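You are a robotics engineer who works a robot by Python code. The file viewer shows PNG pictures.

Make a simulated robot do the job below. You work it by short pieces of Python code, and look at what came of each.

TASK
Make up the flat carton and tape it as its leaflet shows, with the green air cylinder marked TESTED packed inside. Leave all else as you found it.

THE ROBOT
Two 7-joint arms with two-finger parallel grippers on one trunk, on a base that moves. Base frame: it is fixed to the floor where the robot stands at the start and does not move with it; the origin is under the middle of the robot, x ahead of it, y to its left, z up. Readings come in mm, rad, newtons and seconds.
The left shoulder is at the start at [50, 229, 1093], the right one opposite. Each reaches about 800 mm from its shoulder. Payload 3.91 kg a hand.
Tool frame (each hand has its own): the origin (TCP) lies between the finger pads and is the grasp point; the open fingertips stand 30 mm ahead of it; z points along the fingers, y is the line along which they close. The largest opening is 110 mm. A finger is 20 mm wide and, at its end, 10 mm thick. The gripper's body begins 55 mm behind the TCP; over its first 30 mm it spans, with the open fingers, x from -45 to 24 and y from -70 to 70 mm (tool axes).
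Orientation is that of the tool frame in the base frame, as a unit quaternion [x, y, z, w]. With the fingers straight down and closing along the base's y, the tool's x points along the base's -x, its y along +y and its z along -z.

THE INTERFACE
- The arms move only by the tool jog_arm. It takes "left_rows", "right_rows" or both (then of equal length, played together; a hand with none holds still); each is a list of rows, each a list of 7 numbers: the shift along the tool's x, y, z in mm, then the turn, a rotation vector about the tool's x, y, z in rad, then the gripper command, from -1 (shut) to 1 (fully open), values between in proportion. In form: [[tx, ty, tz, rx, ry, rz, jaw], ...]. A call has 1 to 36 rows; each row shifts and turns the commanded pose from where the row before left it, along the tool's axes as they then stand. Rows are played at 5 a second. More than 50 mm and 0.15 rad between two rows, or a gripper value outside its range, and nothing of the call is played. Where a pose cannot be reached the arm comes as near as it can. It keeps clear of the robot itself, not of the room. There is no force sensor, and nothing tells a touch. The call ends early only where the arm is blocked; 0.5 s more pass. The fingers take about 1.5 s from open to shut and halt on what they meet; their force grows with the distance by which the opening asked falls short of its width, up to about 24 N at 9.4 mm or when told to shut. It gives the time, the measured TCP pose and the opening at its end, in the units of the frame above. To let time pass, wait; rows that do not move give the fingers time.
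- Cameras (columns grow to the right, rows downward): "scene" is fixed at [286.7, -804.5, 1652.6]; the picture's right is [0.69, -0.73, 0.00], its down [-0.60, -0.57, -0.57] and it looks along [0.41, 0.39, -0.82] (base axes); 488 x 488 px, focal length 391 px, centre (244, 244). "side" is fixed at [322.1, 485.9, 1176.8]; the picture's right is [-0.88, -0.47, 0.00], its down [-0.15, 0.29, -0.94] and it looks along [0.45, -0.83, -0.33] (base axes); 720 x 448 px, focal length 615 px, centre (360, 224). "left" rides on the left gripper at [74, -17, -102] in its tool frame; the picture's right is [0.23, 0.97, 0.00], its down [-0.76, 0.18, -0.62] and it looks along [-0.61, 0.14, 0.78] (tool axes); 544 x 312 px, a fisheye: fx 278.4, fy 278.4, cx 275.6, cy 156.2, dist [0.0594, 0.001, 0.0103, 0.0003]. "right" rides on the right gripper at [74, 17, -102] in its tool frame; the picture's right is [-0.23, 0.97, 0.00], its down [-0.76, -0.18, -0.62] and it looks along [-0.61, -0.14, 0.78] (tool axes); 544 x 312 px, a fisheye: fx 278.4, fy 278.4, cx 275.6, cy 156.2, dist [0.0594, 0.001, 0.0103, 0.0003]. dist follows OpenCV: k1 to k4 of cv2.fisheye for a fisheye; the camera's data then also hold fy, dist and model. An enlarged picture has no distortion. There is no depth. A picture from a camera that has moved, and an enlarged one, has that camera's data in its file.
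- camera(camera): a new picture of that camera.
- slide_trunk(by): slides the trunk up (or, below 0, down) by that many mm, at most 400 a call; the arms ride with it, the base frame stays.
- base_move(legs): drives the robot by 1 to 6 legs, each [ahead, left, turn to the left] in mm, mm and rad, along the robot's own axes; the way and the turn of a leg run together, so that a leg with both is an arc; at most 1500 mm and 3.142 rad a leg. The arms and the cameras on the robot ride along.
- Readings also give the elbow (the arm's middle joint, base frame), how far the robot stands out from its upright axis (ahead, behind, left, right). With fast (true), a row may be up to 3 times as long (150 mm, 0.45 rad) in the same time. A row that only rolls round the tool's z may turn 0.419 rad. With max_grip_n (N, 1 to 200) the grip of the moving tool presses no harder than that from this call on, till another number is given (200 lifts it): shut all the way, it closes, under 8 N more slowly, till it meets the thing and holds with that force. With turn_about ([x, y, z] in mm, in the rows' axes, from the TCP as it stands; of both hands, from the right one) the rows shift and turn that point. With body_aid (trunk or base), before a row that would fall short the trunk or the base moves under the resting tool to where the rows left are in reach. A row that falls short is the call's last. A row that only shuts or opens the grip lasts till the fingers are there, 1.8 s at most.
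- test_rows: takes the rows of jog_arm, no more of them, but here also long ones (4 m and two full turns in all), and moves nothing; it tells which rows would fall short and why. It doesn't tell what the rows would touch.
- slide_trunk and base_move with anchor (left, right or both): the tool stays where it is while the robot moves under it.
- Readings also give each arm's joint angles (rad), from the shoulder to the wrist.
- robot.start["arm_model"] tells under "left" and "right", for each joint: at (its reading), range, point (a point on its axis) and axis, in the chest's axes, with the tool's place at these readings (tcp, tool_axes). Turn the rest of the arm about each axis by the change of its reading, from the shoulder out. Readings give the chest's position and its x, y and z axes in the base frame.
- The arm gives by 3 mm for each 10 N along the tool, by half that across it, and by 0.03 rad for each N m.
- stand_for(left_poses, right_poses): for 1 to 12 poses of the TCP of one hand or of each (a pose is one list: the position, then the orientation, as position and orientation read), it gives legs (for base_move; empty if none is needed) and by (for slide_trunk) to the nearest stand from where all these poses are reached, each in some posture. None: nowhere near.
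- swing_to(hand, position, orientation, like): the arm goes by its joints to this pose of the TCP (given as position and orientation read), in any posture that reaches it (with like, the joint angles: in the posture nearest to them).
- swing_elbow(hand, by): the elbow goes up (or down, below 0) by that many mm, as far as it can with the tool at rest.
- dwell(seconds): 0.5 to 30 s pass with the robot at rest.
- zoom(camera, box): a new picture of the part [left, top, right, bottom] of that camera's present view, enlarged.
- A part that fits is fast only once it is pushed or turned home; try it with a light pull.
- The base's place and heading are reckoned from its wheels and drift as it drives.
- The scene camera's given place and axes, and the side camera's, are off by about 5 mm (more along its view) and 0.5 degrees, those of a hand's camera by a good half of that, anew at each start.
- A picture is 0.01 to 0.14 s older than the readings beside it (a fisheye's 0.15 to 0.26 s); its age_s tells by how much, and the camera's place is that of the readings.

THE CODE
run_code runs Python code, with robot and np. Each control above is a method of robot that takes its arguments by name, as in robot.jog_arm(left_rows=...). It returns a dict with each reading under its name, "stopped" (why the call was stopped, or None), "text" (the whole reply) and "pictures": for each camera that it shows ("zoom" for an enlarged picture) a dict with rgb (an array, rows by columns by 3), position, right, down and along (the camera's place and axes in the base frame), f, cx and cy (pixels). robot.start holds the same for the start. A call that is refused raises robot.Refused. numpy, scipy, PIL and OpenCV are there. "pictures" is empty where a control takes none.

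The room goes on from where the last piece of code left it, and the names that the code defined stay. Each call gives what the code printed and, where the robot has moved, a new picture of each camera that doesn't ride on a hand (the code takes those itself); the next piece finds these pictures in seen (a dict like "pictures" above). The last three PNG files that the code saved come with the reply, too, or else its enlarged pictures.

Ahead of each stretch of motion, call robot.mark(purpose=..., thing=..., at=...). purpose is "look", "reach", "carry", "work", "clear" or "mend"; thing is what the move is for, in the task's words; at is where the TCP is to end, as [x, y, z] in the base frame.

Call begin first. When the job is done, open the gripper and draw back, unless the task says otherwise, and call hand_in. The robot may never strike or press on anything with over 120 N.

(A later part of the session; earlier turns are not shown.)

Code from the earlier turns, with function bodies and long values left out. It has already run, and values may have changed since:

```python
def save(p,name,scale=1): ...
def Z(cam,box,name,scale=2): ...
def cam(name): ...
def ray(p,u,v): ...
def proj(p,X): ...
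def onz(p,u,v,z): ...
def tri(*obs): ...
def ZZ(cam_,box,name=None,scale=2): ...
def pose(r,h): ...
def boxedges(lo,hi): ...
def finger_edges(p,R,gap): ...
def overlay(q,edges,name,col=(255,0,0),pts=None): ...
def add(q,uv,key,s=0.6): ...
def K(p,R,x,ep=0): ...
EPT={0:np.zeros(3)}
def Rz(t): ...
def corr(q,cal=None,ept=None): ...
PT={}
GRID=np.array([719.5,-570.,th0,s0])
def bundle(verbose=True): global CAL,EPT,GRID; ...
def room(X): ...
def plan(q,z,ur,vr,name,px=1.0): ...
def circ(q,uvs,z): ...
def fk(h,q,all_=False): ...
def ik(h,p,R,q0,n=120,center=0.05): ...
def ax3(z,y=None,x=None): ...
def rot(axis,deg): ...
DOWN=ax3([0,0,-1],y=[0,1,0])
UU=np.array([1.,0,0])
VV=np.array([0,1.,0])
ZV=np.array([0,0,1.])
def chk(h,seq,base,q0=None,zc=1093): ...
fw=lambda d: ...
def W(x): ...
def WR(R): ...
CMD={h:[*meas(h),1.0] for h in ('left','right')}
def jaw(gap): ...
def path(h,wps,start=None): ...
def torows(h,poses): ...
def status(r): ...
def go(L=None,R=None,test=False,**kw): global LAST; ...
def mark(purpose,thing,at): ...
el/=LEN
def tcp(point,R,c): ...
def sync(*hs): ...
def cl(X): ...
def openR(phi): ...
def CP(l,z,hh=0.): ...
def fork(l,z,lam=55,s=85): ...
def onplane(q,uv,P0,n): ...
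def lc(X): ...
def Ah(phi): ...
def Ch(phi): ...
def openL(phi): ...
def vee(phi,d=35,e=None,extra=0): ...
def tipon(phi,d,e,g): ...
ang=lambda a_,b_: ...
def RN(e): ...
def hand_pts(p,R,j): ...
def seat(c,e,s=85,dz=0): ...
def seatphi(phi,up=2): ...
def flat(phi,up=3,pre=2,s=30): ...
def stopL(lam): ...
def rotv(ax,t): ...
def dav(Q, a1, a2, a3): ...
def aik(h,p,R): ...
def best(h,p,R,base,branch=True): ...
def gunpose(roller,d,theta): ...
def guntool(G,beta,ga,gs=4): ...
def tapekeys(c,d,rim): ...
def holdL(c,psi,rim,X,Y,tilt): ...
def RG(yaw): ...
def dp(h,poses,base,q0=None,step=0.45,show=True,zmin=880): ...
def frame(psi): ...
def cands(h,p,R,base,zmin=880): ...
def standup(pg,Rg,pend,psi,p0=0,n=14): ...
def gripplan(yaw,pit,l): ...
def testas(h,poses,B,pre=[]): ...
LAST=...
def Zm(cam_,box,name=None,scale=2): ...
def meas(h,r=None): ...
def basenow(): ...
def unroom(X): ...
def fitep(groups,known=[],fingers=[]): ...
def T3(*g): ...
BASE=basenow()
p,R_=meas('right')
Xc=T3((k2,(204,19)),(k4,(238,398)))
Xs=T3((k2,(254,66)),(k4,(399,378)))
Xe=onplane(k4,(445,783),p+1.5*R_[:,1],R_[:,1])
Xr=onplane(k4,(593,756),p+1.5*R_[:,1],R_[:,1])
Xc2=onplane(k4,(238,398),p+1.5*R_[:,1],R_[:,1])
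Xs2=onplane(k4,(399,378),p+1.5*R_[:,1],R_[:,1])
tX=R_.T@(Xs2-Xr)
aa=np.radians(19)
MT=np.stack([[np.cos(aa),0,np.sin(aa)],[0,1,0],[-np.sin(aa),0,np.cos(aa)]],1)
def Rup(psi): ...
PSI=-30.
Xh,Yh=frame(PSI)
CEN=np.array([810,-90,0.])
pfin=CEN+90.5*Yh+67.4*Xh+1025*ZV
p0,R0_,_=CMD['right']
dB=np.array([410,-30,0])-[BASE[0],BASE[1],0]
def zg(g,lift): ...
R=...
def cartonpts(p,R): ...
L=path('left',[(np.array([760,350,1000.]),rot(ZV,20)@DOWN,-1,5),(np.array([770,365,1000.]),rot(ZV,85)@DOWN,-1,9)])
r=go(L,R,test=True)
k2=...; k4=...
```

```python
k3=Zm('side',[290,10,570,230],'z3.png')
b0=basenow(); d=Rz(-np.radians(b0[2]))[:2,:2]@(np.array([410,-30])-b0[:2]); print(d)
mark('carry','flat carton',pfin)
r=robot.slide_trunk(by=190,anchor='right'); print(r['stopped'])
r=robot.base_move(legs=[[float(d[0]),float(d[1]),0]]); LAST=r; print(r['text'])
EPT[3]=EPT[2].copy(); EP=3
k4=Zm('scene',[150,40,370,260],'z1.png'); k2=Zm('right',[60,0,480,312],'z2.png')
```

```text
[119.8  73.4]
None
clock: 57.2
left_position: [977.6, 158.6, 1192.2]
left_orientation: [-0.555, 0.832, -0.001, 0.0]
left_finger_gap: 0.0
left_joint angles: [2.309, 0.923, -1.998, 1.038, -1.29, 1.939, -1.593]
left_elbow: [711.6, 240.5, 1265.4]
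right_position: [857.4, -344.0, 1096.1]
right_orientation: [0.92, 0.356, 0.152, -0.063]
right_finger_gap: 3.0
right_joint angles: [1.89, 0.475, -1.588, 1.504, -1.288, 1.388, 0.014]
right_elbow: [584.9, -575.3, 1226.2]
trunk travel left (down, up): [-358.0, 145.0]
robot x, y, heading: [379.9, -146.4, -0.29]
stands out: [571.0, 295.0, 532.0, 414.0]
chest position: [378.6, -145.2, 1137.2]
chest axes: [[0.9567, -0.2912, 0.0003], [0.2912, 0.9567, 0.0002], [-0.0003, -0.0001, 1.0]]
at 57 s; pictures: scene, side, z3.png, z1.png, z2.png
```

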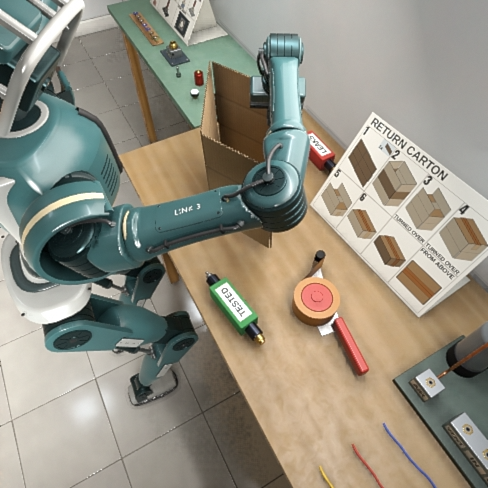

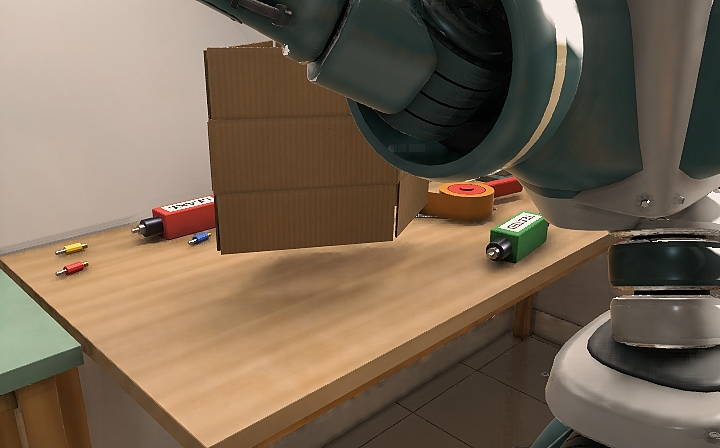

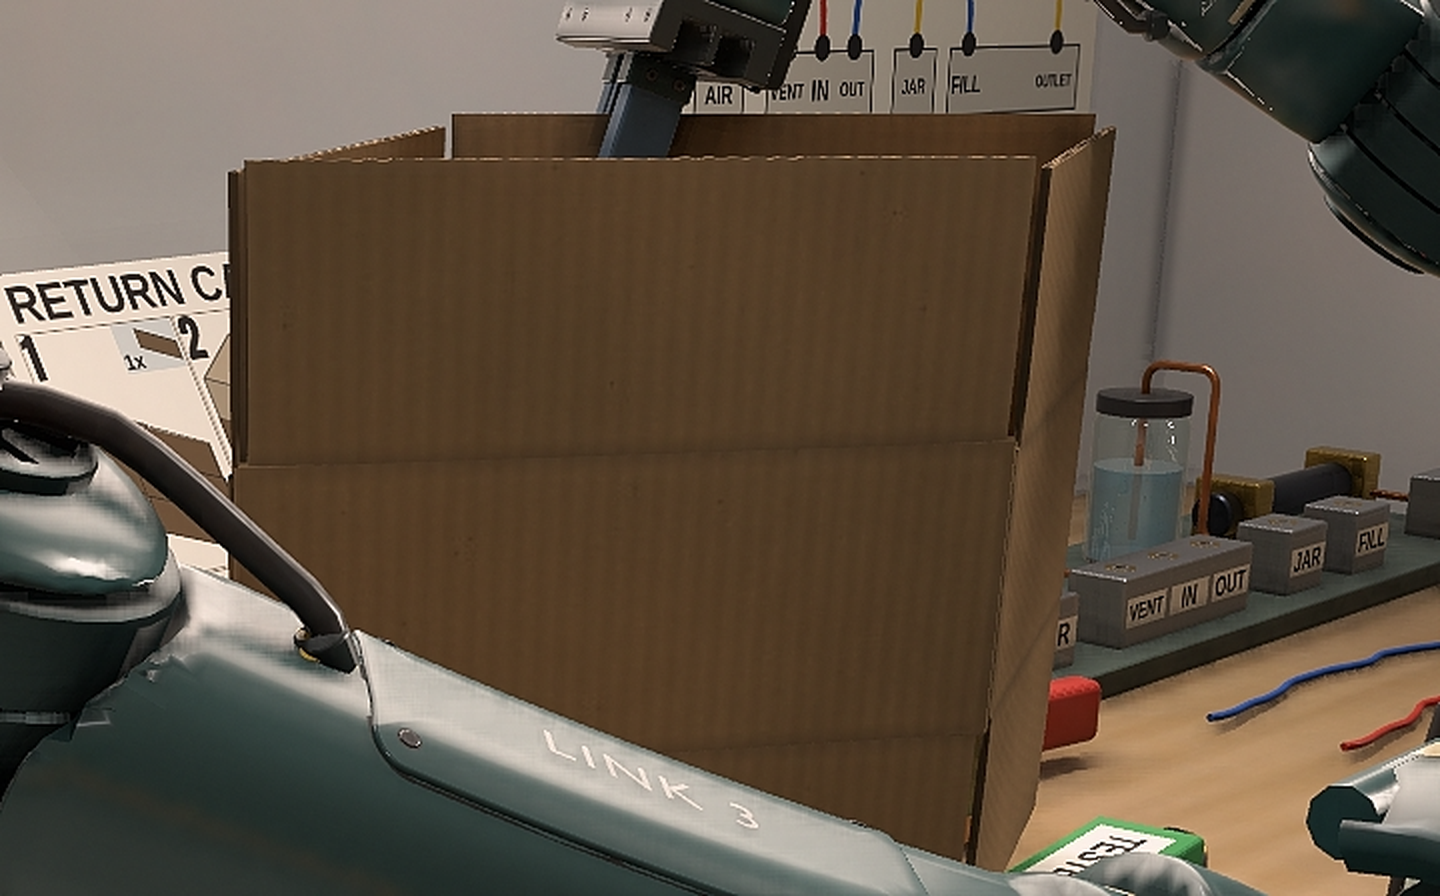

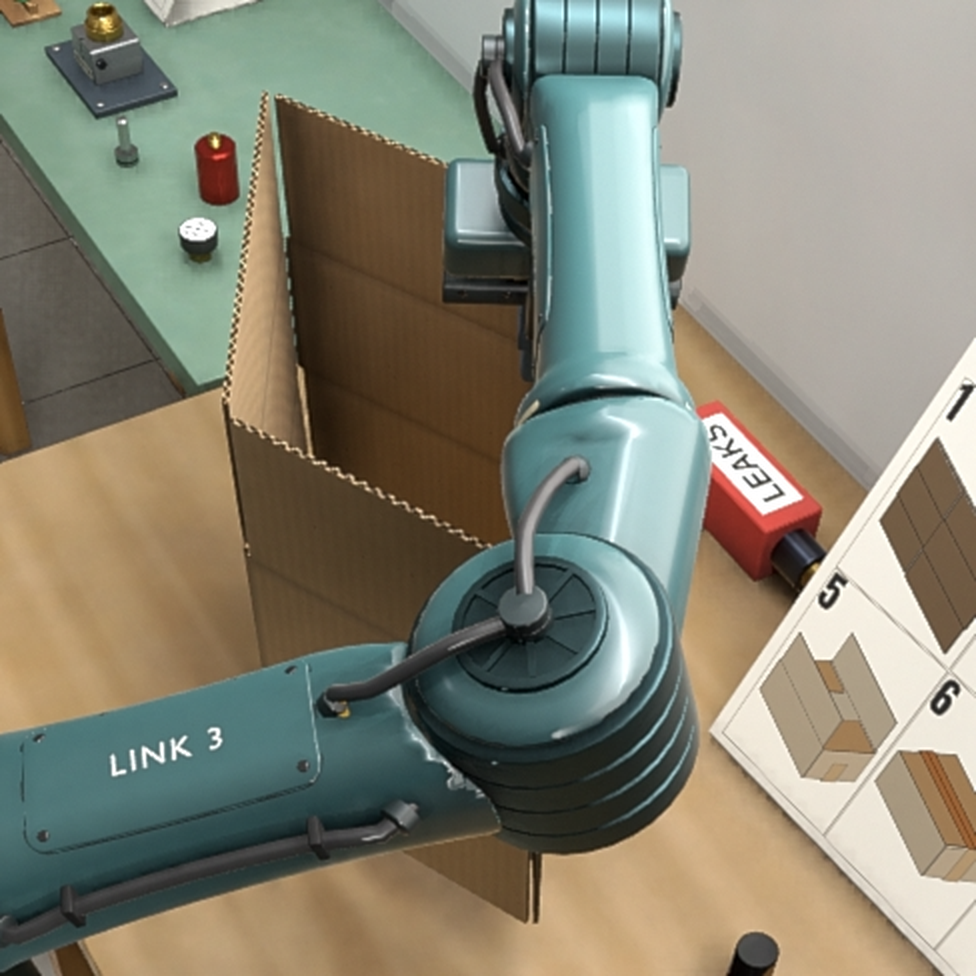

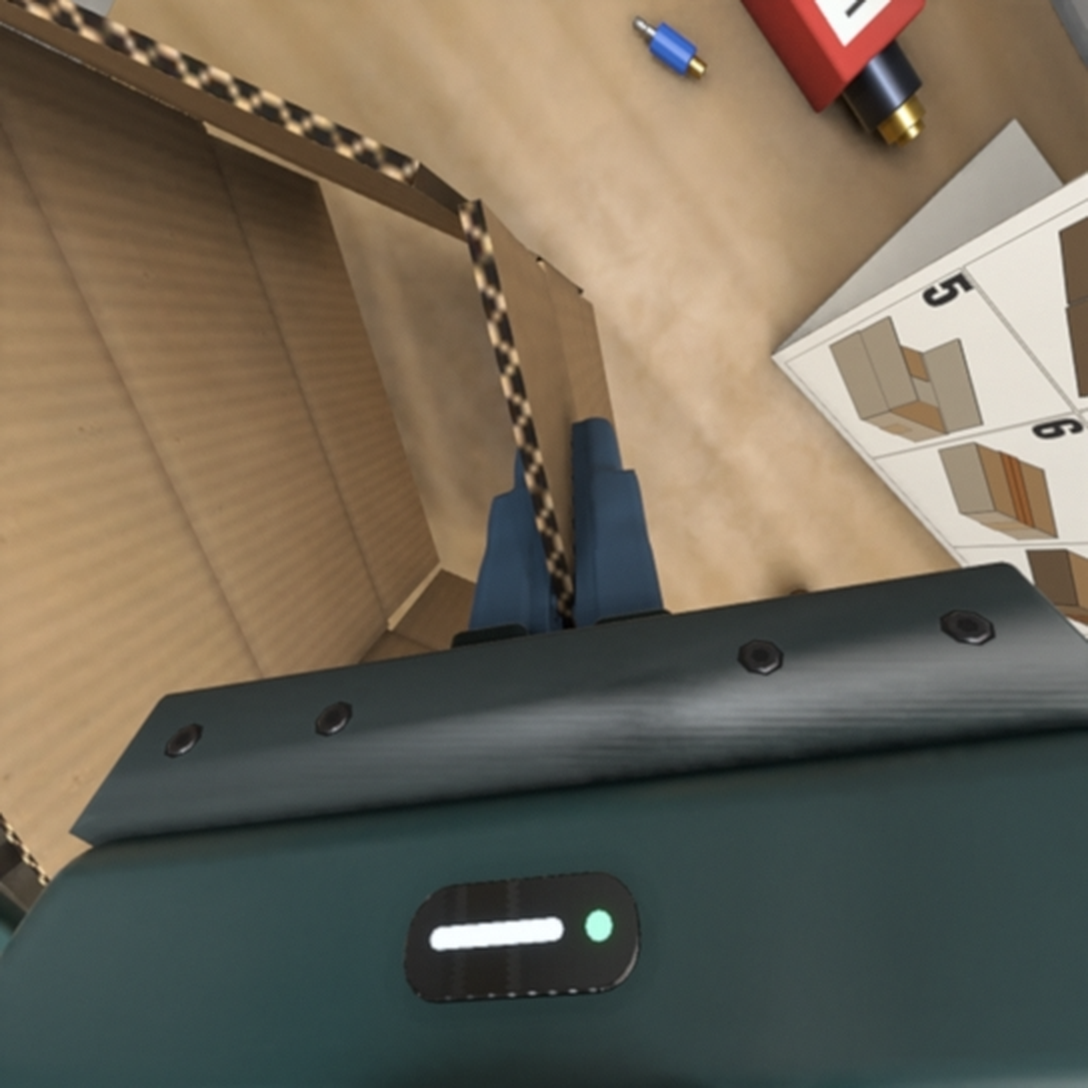

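```python
k1=Zm('left',[60,0,480,260],'z1.png'); k3=Zm('side',[170,20,470,270],'z3.png')
```

```text
at 57 s; pictures: z1.png, z3.png
```

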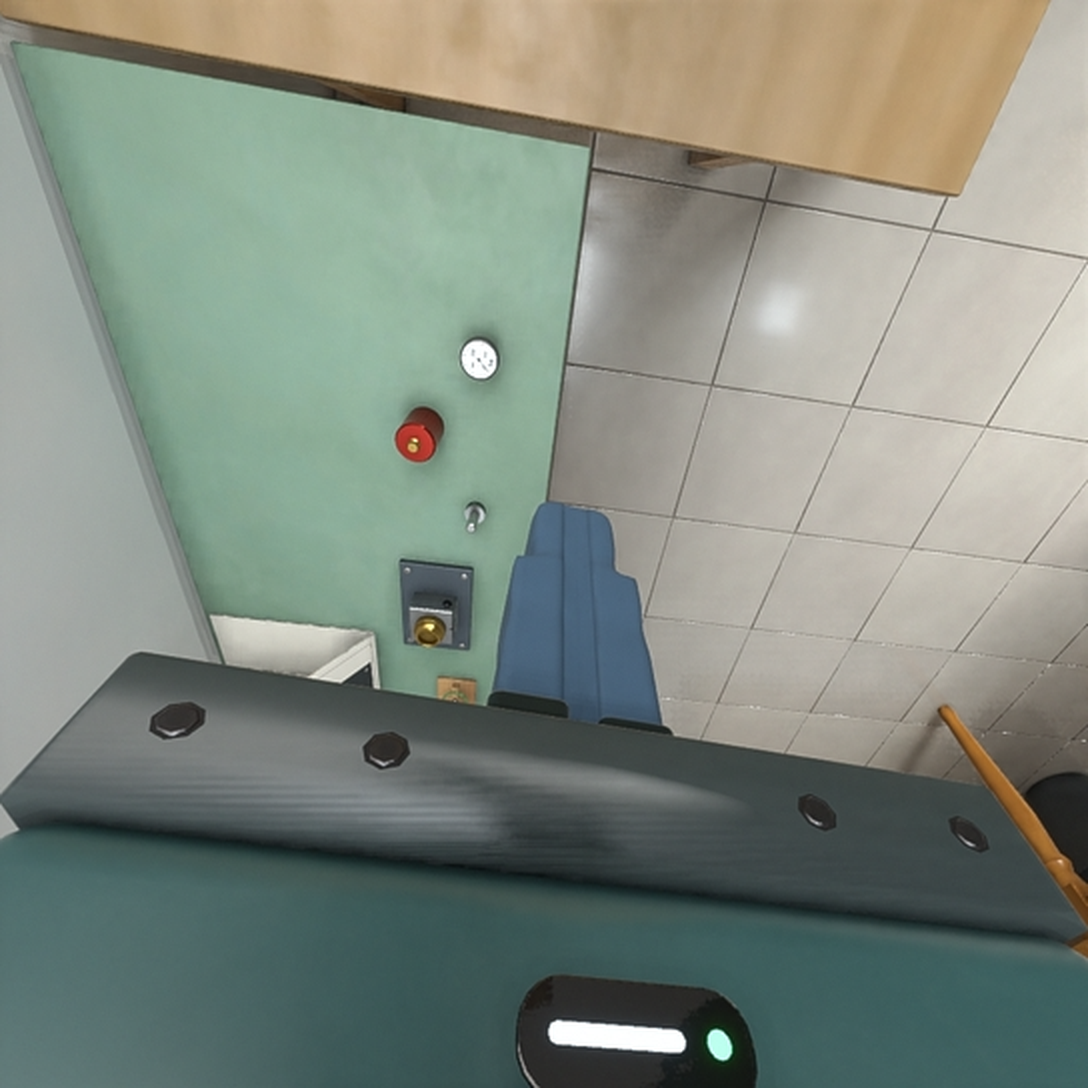

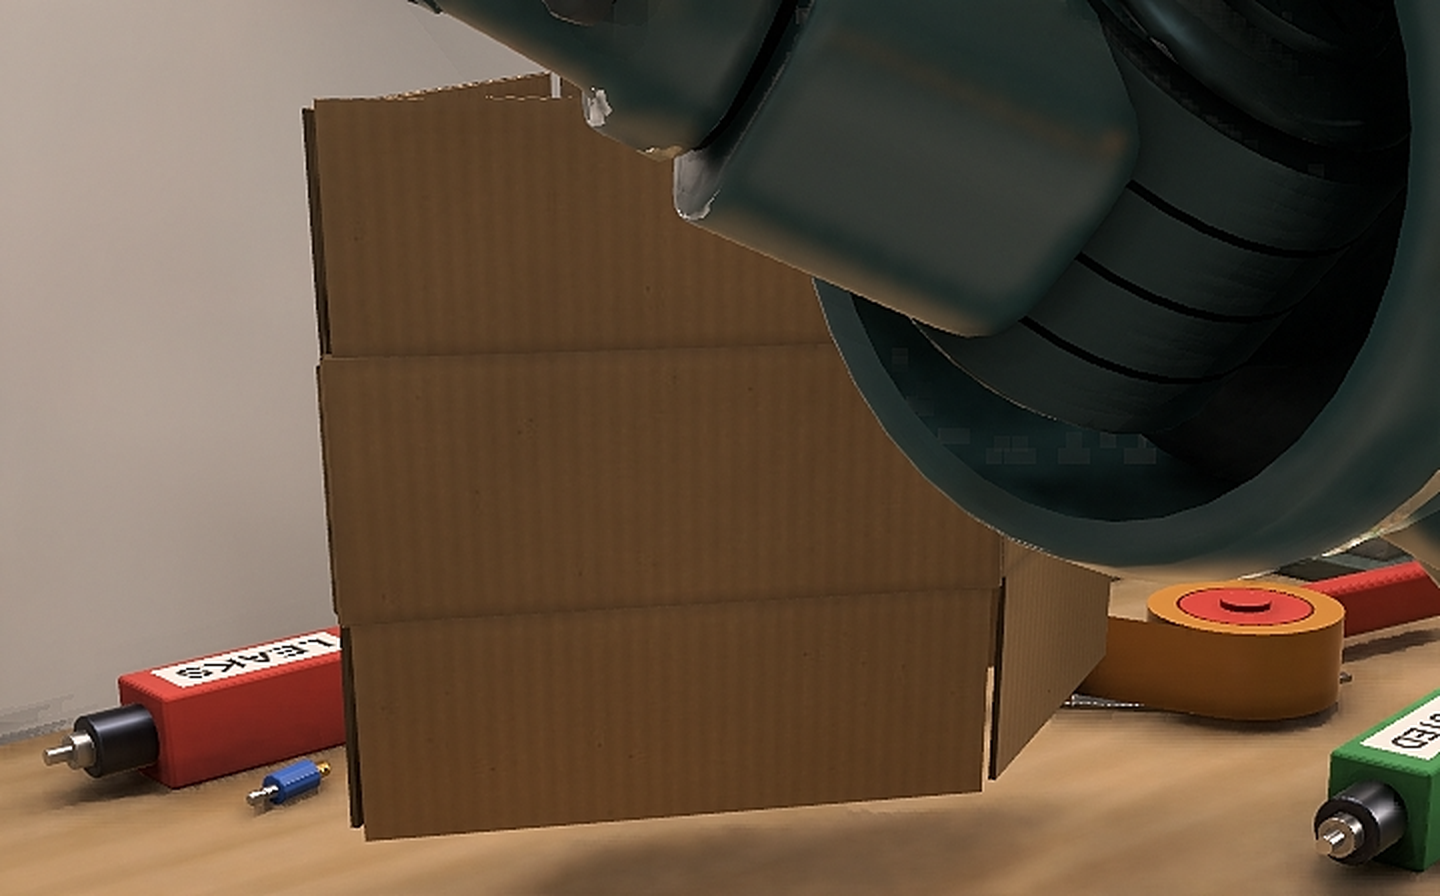

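```python
def tileat(q,uv):
    X=onz(corr(q),*uv,0)[:2]-GRID[:2]; ij=np.round(Rz(-GRID[2])[:2,:2]@X/GRID[3]); return room(np.r_[Rz(GRID[2])[:2,:2]@(ij*GRID[3])+GRID[:2],0])
fitep([],known=[(k2,(771,357),room(PT['lfBL'])),(k1,(960,195),room(PT['tabNL']))]+[(k1,uv,tileat(k1,uv)) for uv in((766,201),(933,230),(714,384),(852,406))])
sync(); BASE=basenow(); print(BASE,CMD['right'][0],CMD['left'][0])
p,R_=meas('right'); Xc,Yc,Dc=(R_@MT).T; o=p-67.4*Xc
def cc(X): d=np.array(X)-o; return np.array([d@Xc,d@Yc,X[2]])
At=T3((k4,(265,93)),(k3,(315,99))); print('A top',At,cc(At))
print('B top',cc(onplane(k4,(224,398),At,ZV)))
n=Yc; 
for uv in((366,840),(982,790),(324,358),(340,625),(998,589)): print(uv,cc(onplane(k3,uv,At+10*Yc,Yc)),cc(onplane(k3,uv,At,Yc)))
print('flap corner',cc(onplane(k2,(470,203),p,Yc)))
print('C bottom',cc(onplane(k4,(527,922),p+10*Yc,Yc)),cc(onplane(k4,(527,922),[0,0,852],ZV)))
print('A bottom (2 cams)',cc(T3((k3,(366,840)),(k2,(319,181)))), 'B bottom',cc(T3((k3,(982,790)),(k2,(440,563)))))
```

```text
epoch [ 0.4 -3.7] 0.002 res [-1.6  0.6 -1.7  1.   1.9 -2.8 -0.3 -0.5 -3.6  2.3  2.1 -0.3]
(np.float64(406.14900152922957), np.float64(-29.604575593240135), np.float64(0.3434192040033687), np.float64(1137.2)) [ 922.4  -77.3 1096.1] [ 887.9  438.3 1192.2]
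A top [ 867.9  140.1 1124.8] [ 227.4 -157.1 1124.8]
B top [ -24.6 -156.9 1124.8]
(366, 840) [ 231.2 -147.1  844.8] [ 231.2 -157.1  848.7]
(982, 790) [ -20.9 -147.1  842.3] [ -17.8 -157.1  846.3]
(324, 358) [ 231.8 -147.1 1033.8] [ 231.9 -157.1 1035.5]
(340, 625) [ 234.2 -147.1  932.7] [ 234.2 -157.1  935.7]
(998, 589) [ -26.4 -147.1  929. ] [ -23.3 -157.1  932. ]
flap corner [ 124.6   -0.  1134.1]
C bottom [-50.   10.  733.1] [-129.6    1.2  852. ]
A bottom (2 cams) [ 231.9 -138.8  841.7] B bottom [ -22.7 -139.3  839. ]
at 57 s; pictures: none, as the robot has not moved
```

```python
Dp=o+129.5*Xc+3*Yc; Dp[2]=0; Xf=Xc*[1,1,0]; Xf/=np.linalg.norm(Xf); Yf=np.cross(Xf,ZV); print(Dp,Xf,Yf)
def pushL(phi,rho=135,z=988,off=0):
    ph=np.radians(phi); w=np.cos(ph)*Xf-np.sin(ph)*Yf; m=np.sin(ph)*Xf+np.cos(ph)*Yf
    R=rot(ZV,np.interp(phi,[55,140],[-5,15]))@rot(UU,-52)@ax3([0,0,-1],x=-VV)
    cs=[R@np.array([x,y,30.]) for x in(-10,10) for y in(-9,9)]; c=min(cs,key=lambda c:c@m); ctr=R@np.array([0,0,30.])
    return Dp+rho*w+(3.75+off)*m+z*ZV-ctr-((c-ctr)@m)*m,R,-1.
pre=pushL(57,off=22)
L=path('left',[(pre[0]+[0,70,60],pre[1],-1,9),(pre[0],pre[1],-1,3)])+[pushL(57,off=6)]+[pushL(p) for p in (62,70,79,88,97,106,115,123,130,136,140)]
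dp('left',L,BASE,LAST['left_joint angles']); 
pR_,RR_=meas('right'); HR=hand_pts(pR_,RR_,-1)
print(min(np.linalg.norm(hand_pts(*x)[:,None]-HR[None],axis=2).min() for x in L))
go(L,None,test=True);
```

```text
[956.3 -25.2   0. ] [ 0.5  0.9 -0. ] [ 0.9 -0.5  0. ]
margin 0.19
  0 [2.41, 0.85, -2.29, 1.03, -1.0, 1.82, -1.6] elbow [ 608.  423. 1290.] 0.19
  3 [2.26, 0.86, -2.16, 1.09, -0.77, 1.7, -1.47] elbow [ 627.  425. 1264.] 0.31
  6 [2.07, 0.89, -2.06, 1.2, -0.55, 1.49, -1.43] elbow [ 642.  430. 1229.] 0.5
  9 [1.8, 0.89, -1.84, 1.33, -0.52, 1.28, -1.41] elbow [ 659.  430. 1179.] 0.73
  13 [1.5, 0.92, -1.51, 1.57, -0.8, 1.12, -1.18] elbow [ 657.  435. 1124.] 0.89
  16 [1.18, 0.96, -1.12, 1.9, -1.16, 1.05, -0.77] elbow [ 635.  444. 1071.] 0.62
  19 [0.95, 0.78, -0.87, 2.08, -1.57, 1.1, -0.34] elbow [ 649.  409. 1014.] 0.43
  23 [0.97, 0.59, -0.94, 2.1, -1.85, 1.12, -0.04] elbow [681. 361. 997.] 0.42
33.41601765558163
left_rows 24 max step 31.3 0.101
every row is in reach
at 57 s; pictures: scene, side
```

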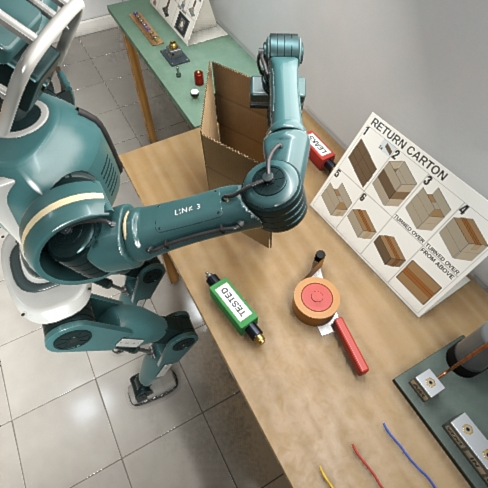

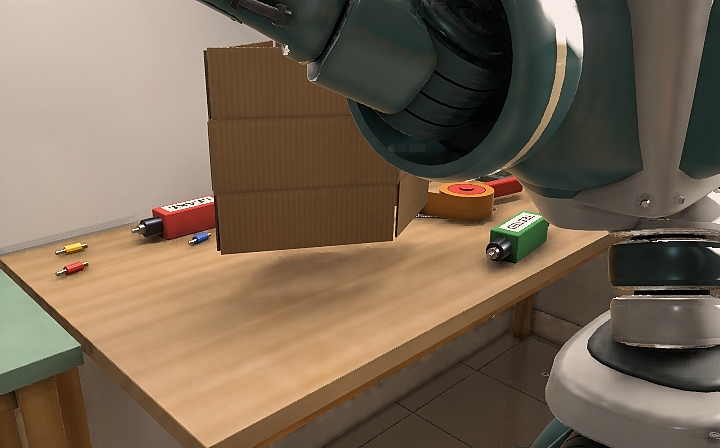

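```python
mark('reach','flat carton',L[12][0]); Lrest=L[20:]
go(L[:20],None)
k3=Zm('side',[250,20,600,290],'z3.png'); k4=Zm('scene',[150,40,370,300],'z1.png')
```

```text
left at [ 819.1   22.1 1003.7] off [-0.2 -0.5 -2.8] rot [0.2 0.1 0.2] gap 0.0 q [1.946, 0.859, -2.056, 2.091, -0.962, 0.445, -0.611]
right at [ 922.6  -77.1 1095.9] off [ 0.3  0.2 -0.2] rot [-0.2  0.4  0.4] gap 3.0 q [1.897, 0.471, -1.583, 1.496, -1.279, 1.4, 0.003]
t 61.6 chest [ 406.9  -25.8 1134.1]
at 62 s; pictures: scene, side, z3.png, z1.png
```

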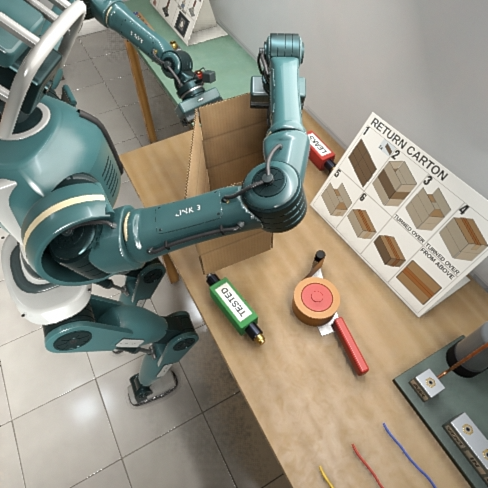

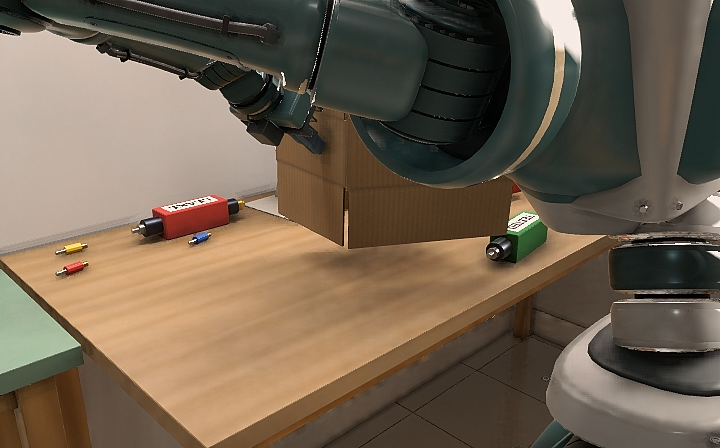

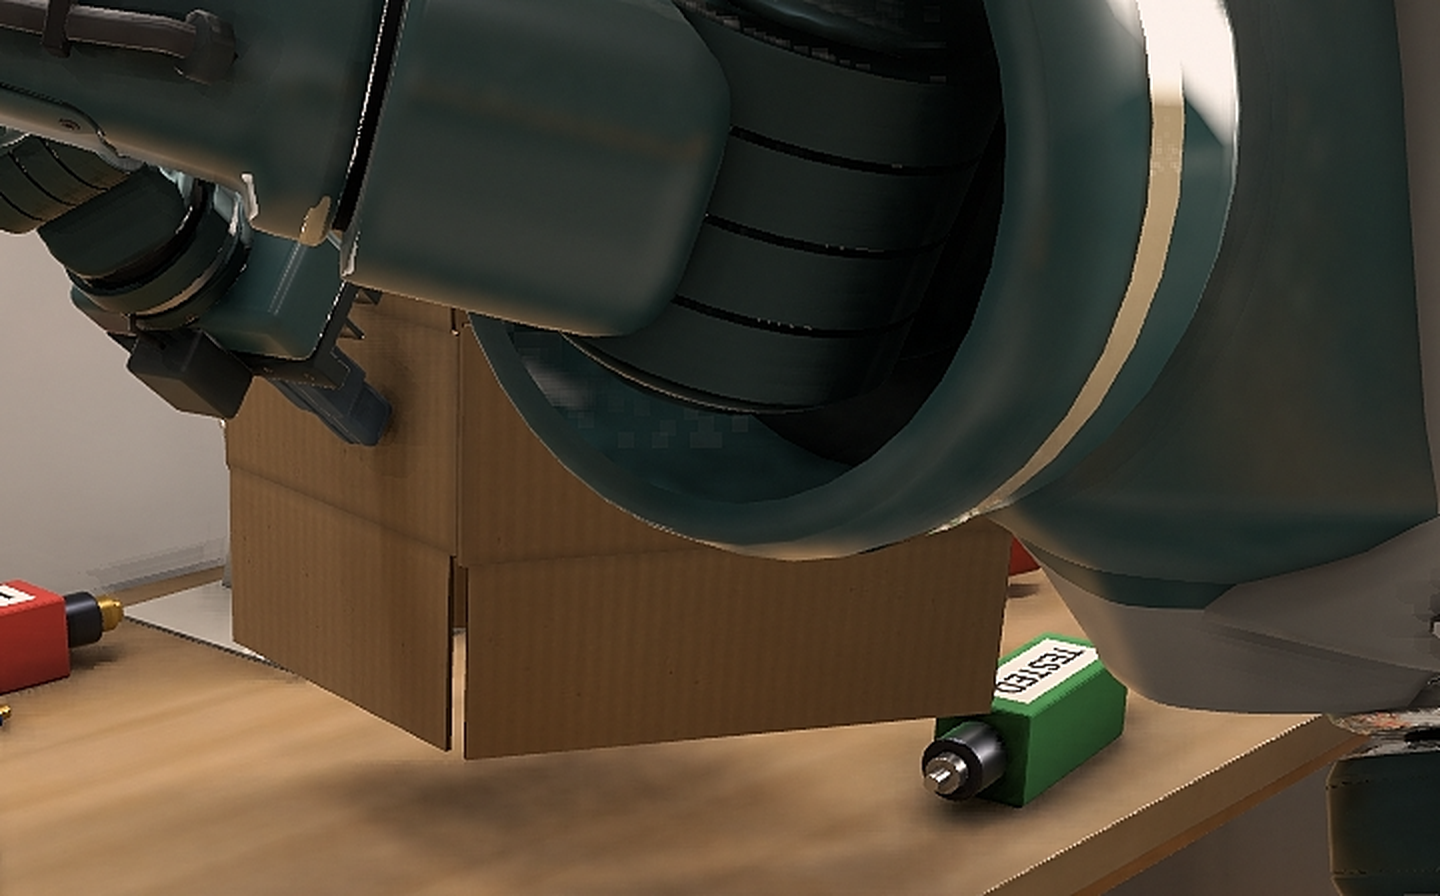

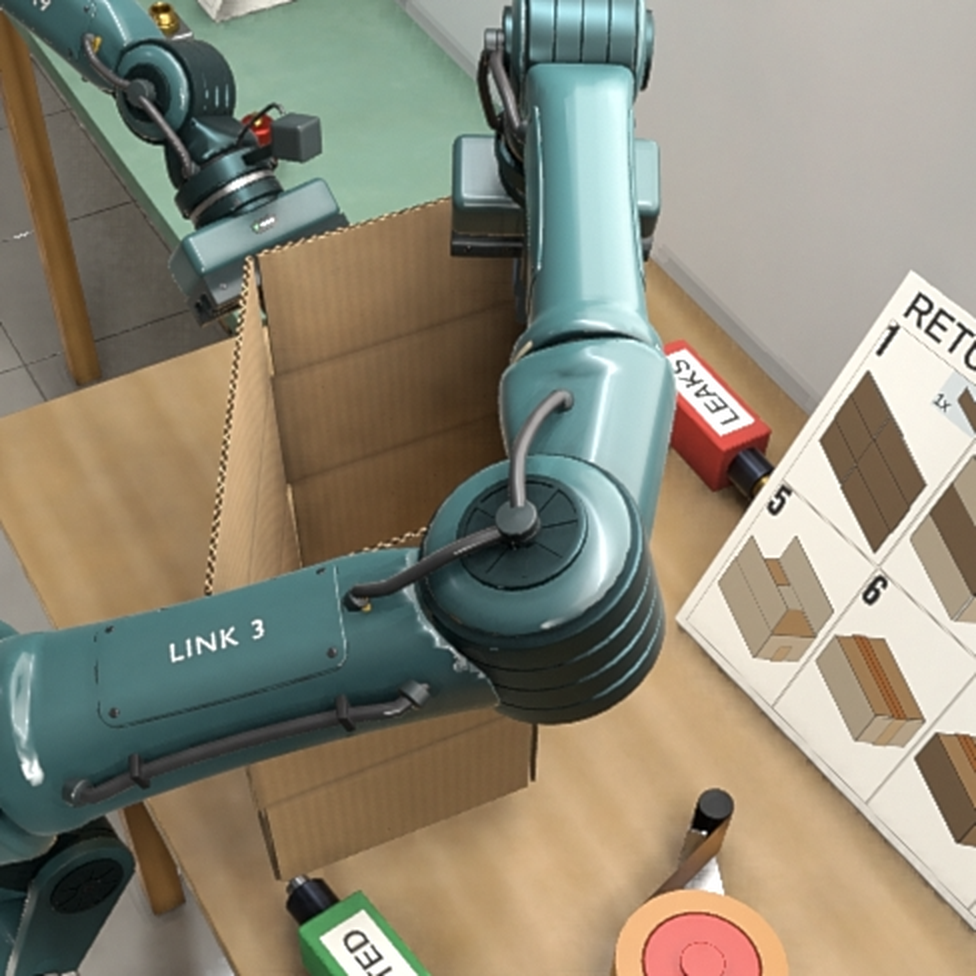

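```python
Bb=T3((k3,(991,713)),(k4,(277,877))); print('B bottom',Bb,cc(Bb))
At=onplane(k4,(250,257),[0,0,Bb[2]+281],ZV); print(At,cc(At))
print(room(LAST['right_elbow']))
```

```text
B bottom [ 650.3 -229.9  838.6] [-201.5 -155.7  838.6]
[ 765.4   -4.1 1119.6] [  51.2 -172.6 1119.6]
[ 728.8 -374.3 1226.7]
at 62 s; pictures: none, as the robot has not moved
```

```python
mark('work','flat carton',Lrest[-1][0]); go(Lrest,None)
LAST=robot.dwell(seconds=3)
k4=Zm('scene',[150,40,370,300],'z1.png',1)
At=None
L=[pushL(p) for p in (136,129,121,112,103,95,88,82,77)]
mark('work','flat carton',L[-1][0]); go(L,None)
k5=Zm('scene',[150,40,370,300],'z2.png'); k3=Zm('side',[200,20,550,290],'z3.png')
```

```text
left at [ 819.2  -36.6 1001.6] off [-0.3  1.2 -4.9] rot [0.3 0.1 0.2] gap 0.0 q [2.173, 0.513, -2.339, 2.105, -1.108, 0.061, -0.182]
right at [ 924.2  -78.8 1095.7] off [ 1.8 -1.5 -0.4] rot [-1.  -0.1  0.6] gap 4.0 q [1.89, 0.473, -1.593, 1.504, -1.297, 1.393, 0.003]
t 62.9 chest [ 407.6  -26.9 1140.6]
left at [ 869.3  102.8 1004.4] off [ 1.3  1.2 -2.1] rot [-0.2  0.1  0. ] gap 0.0 q [1.696, 0.977, -1.799, 1.777, -0.719, 0.883, -1.138]
right at [ 923.7  -77.1 1096.3] off [1.3 0.2 0.2] rot [-0.2  0.  -0. ] gap 3.4 q [1.887, 0.475, -1.593, 1.513, -1.295, 1.381, 0.021]
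t 68.0 chest [ 407.6  -26.9 1140.6]
at 68 s; pictures: scene, side, z1.png, z2.png, z3.png
```

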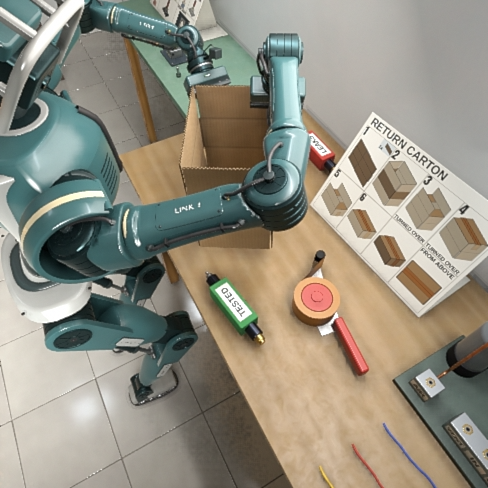

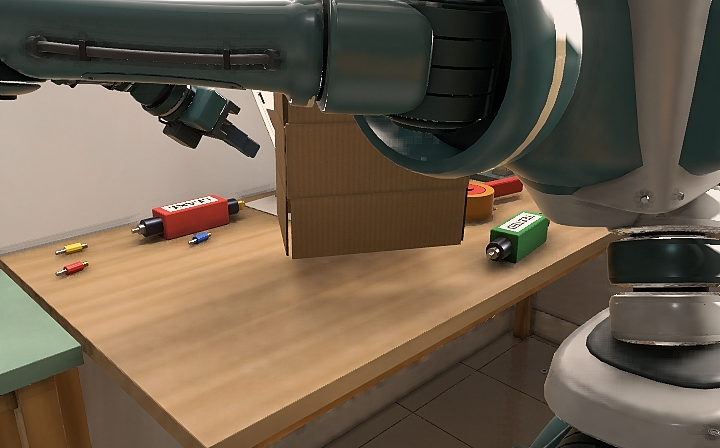

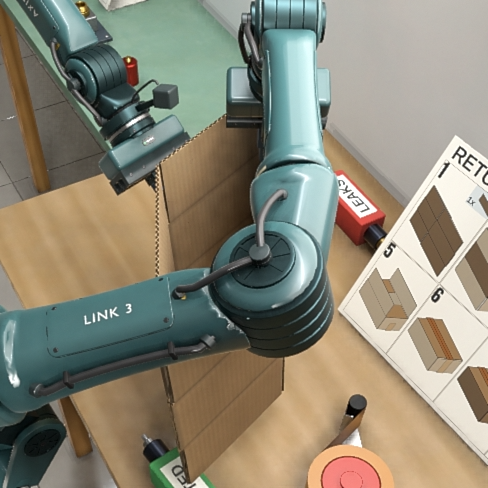

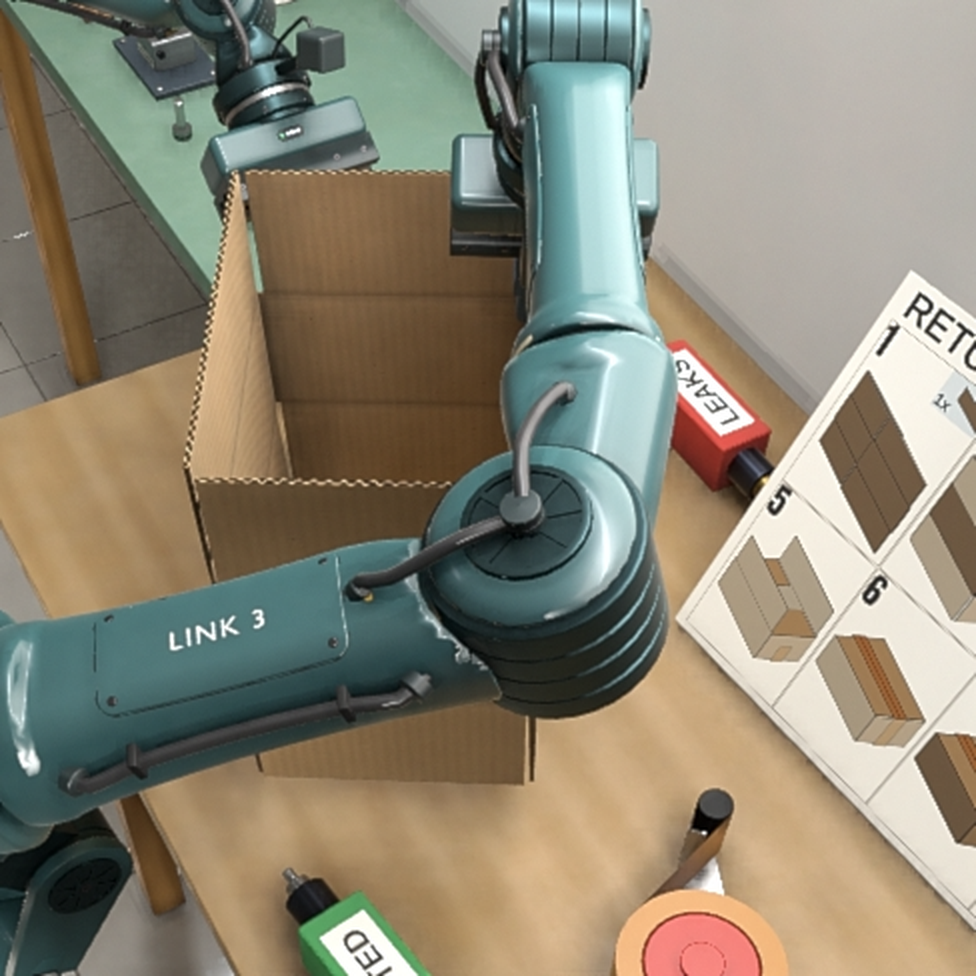

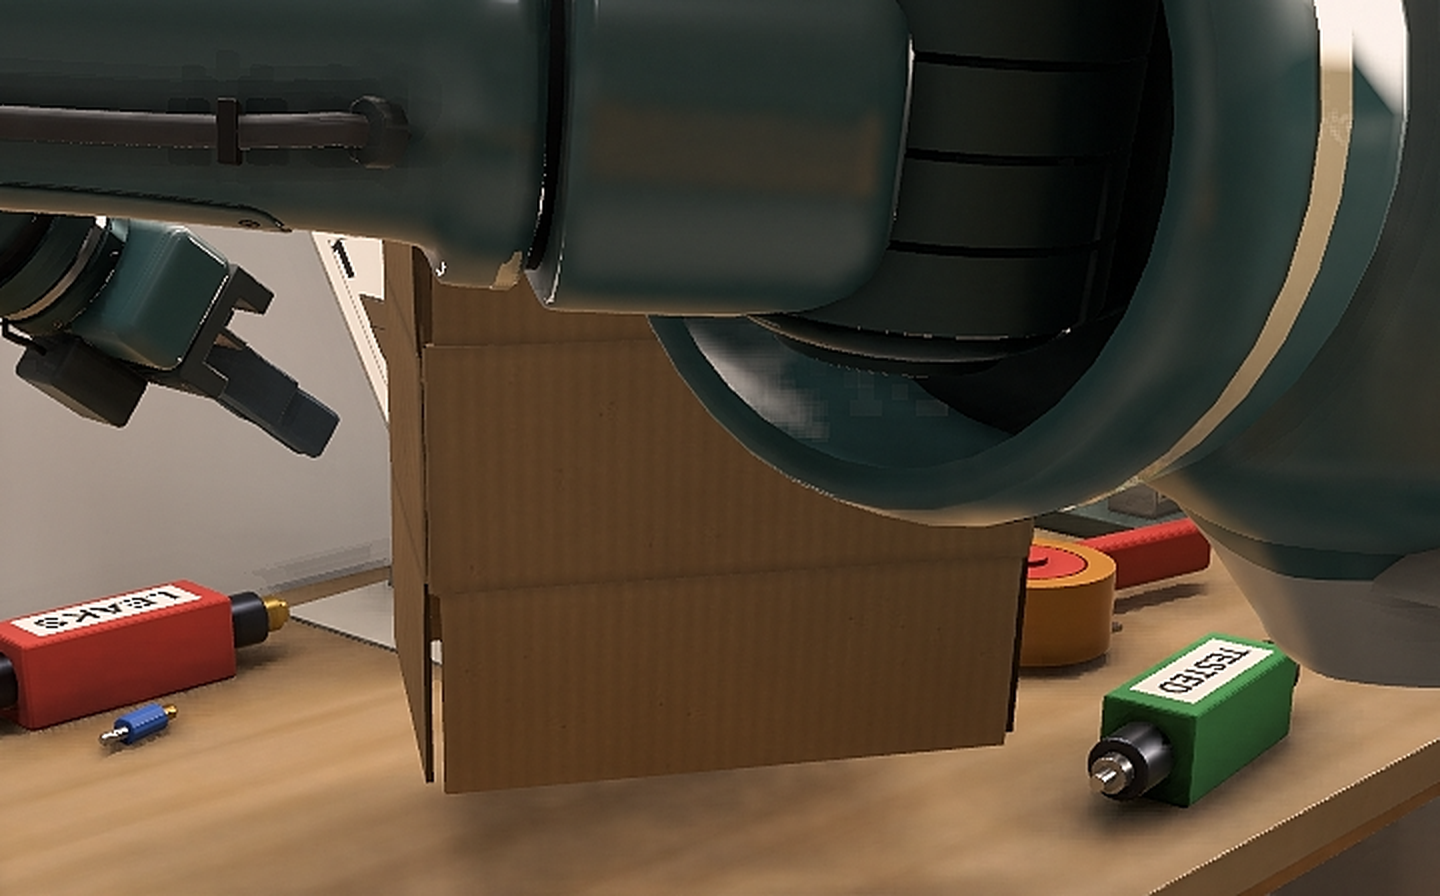

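```python
p,R_=meas('right'); Xc,Yc,Dc=(R_@MT).T; o=p-67.4*Xc
Bb=T3((k3,(1004,744)),(k5,(258,768))); print('B bottom',Bb,cc(Bb))
Ab=onplane(k3,(445,793),Bb,Yc); print('A bottom',Ab,cc(Ab))
zt_=Bb[2]+281
pp={n:onplane(k5,uv,[0,0,z],ZV) for n,uv,z in (('NA',(236,172),zt_+1),('NB',(186,465),zt_),('SLa',(246,172),zt_-4),('SLb',(450,172),zt_+2),('SRa',(195,480),zt_-4),('SRb',(448,485),zt_+2))}
for n in pp: print(n,cc(pp[n]))
def angle(a_,b_,c_,d_): u=(pp[b_]-pp[a_])[:2]; v=(pp[d_]-pp[c_])[:2]; return np.degrees(np.arccos(u@v/np.linalg.norm(u)/np.linalg.norm(v)))
print(angle('NA','NB','SLa','SLb'),angle('NA','NB','SRa','SRb'))
Cb=onplane(k5,(524,783),[0,0,851+4],ZV); print('C bottom short',cc(Cb))
k2=Zm('right',[60,0,480,312],'z2.png')
```

```text
B bottom [ 675.9 -147.   838.3] [-117.2 -176.7  838.3]
A bottom [803.4  70.6 839.6] [ 135.  -176.7  839.6]
NA [ 131.  -189.8 1120.3]
NB [-119.8 -190.4 1119.3]
SLa [ 138.7 -184.9 1115.3]
SLb [ 134.5  -59.2 1121.3]
SRa [-126.3 -185.5 1115.3]
SRb [-131.4  -55.2 1121.3]
88.25453116632647 87.91121073938127
C bottom short [-134.     1.7  855. ]
at 68 s; pictures: z2.png
```

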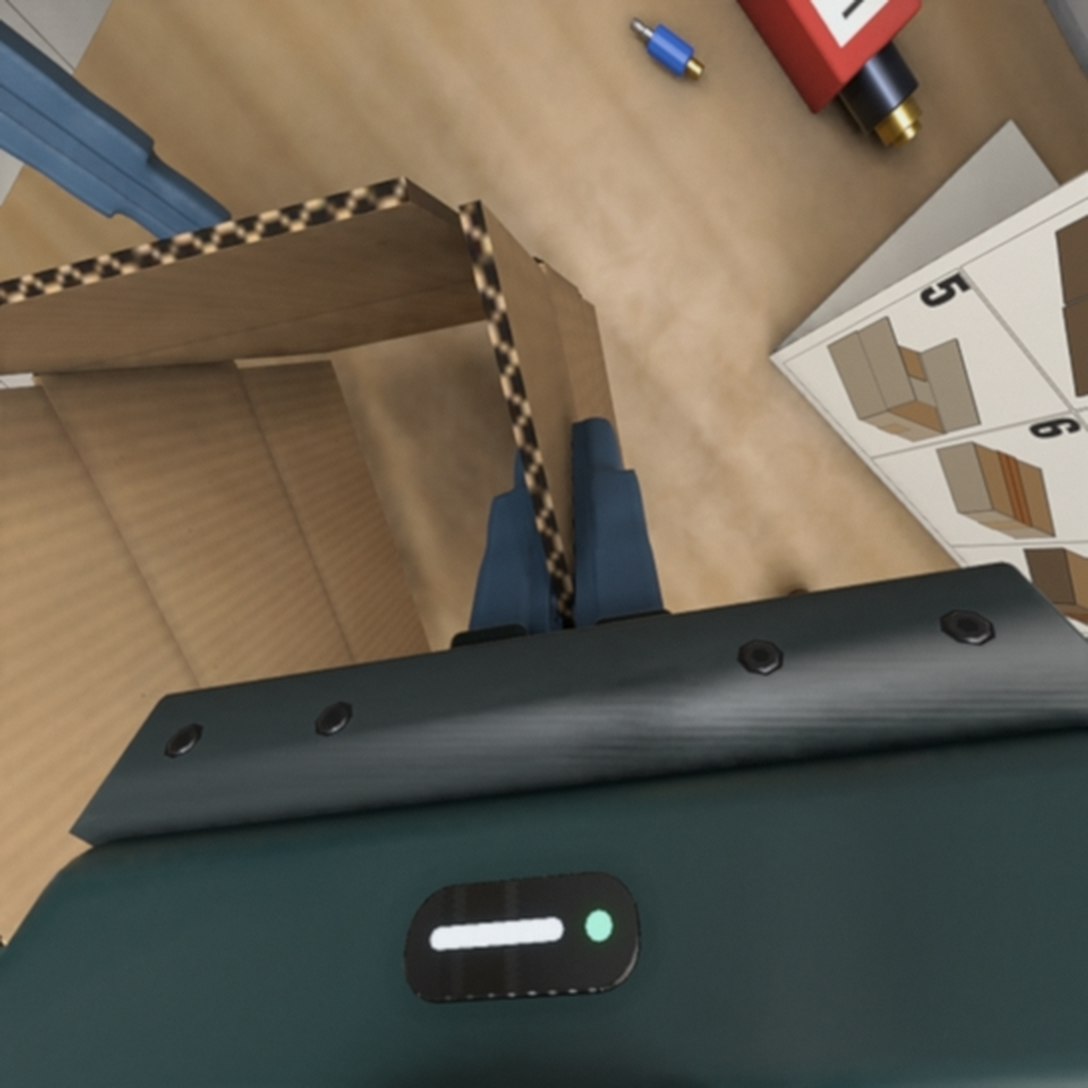

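```python
sync()
p0,R0_,_=CMD['right']; pe=p0+8*Yf; pe[2]=1023.5
R=path('right',[(np.r_[(p0-4*Yf)[:2],1040],None,-1,4),(pe,None,-1,3)])
pl0=CMD['left'][0]
L=path('left',[(pl0+14*Xf,None,jaw(40),4)])
mark('carry','flat carton',pe); go(L,R)
k3=Zm('side',[200,60,550,330],'z3.png')
mark('clear','flat carton',pe); go(None,[(pe,R0_,jaw(40))])
k4=Zm('side',[200,60,550,330],'z1.png'); k5=Zm('scene',[160,70,370,280],'z2.png')
```

```text
left at [ 875.6  114.3 1005.6] off [-0.8 -0.6  1.2] rot [ 0.  0. -0.] gap 40.3 q [1.688, 0.984, -1.787, 1.737, -0.703, 0.922, -1.169]
right at [ 929.   -83.4 1028.1] off [-1.6 -2.3  4.6] rot [ 0.1  0.5 -0.2] gap 3.4 q [1.773, 0.501, -1.644, 1.552, -1.384, 1.272, 0.014]
t 69.8 chest [ 405.4  -26.9 1141.2]
left at [ 876.8  113.5 1005.5] off [ 0.4 -1.4  1.1] rot [ 0.  0. -0.] gap 40.3 q [1.688, 0.984, -1.787, 1.737, -0.703, 0.922, -1.168]
right at [ 929.9  -81.7 1022.4] off [-0.6 -0.6 -1.1] rot [ 0.2 -0.   0. ] gap 40.3 q [1.766, 0.504, -1.651, 1.566, -1.4, 1.258, 0.023]
t 70.8 chest [ 407.   -25.1 1141.9]
at 71 s; pictures: scene, side, z3.png, z1.png, z2.png
```

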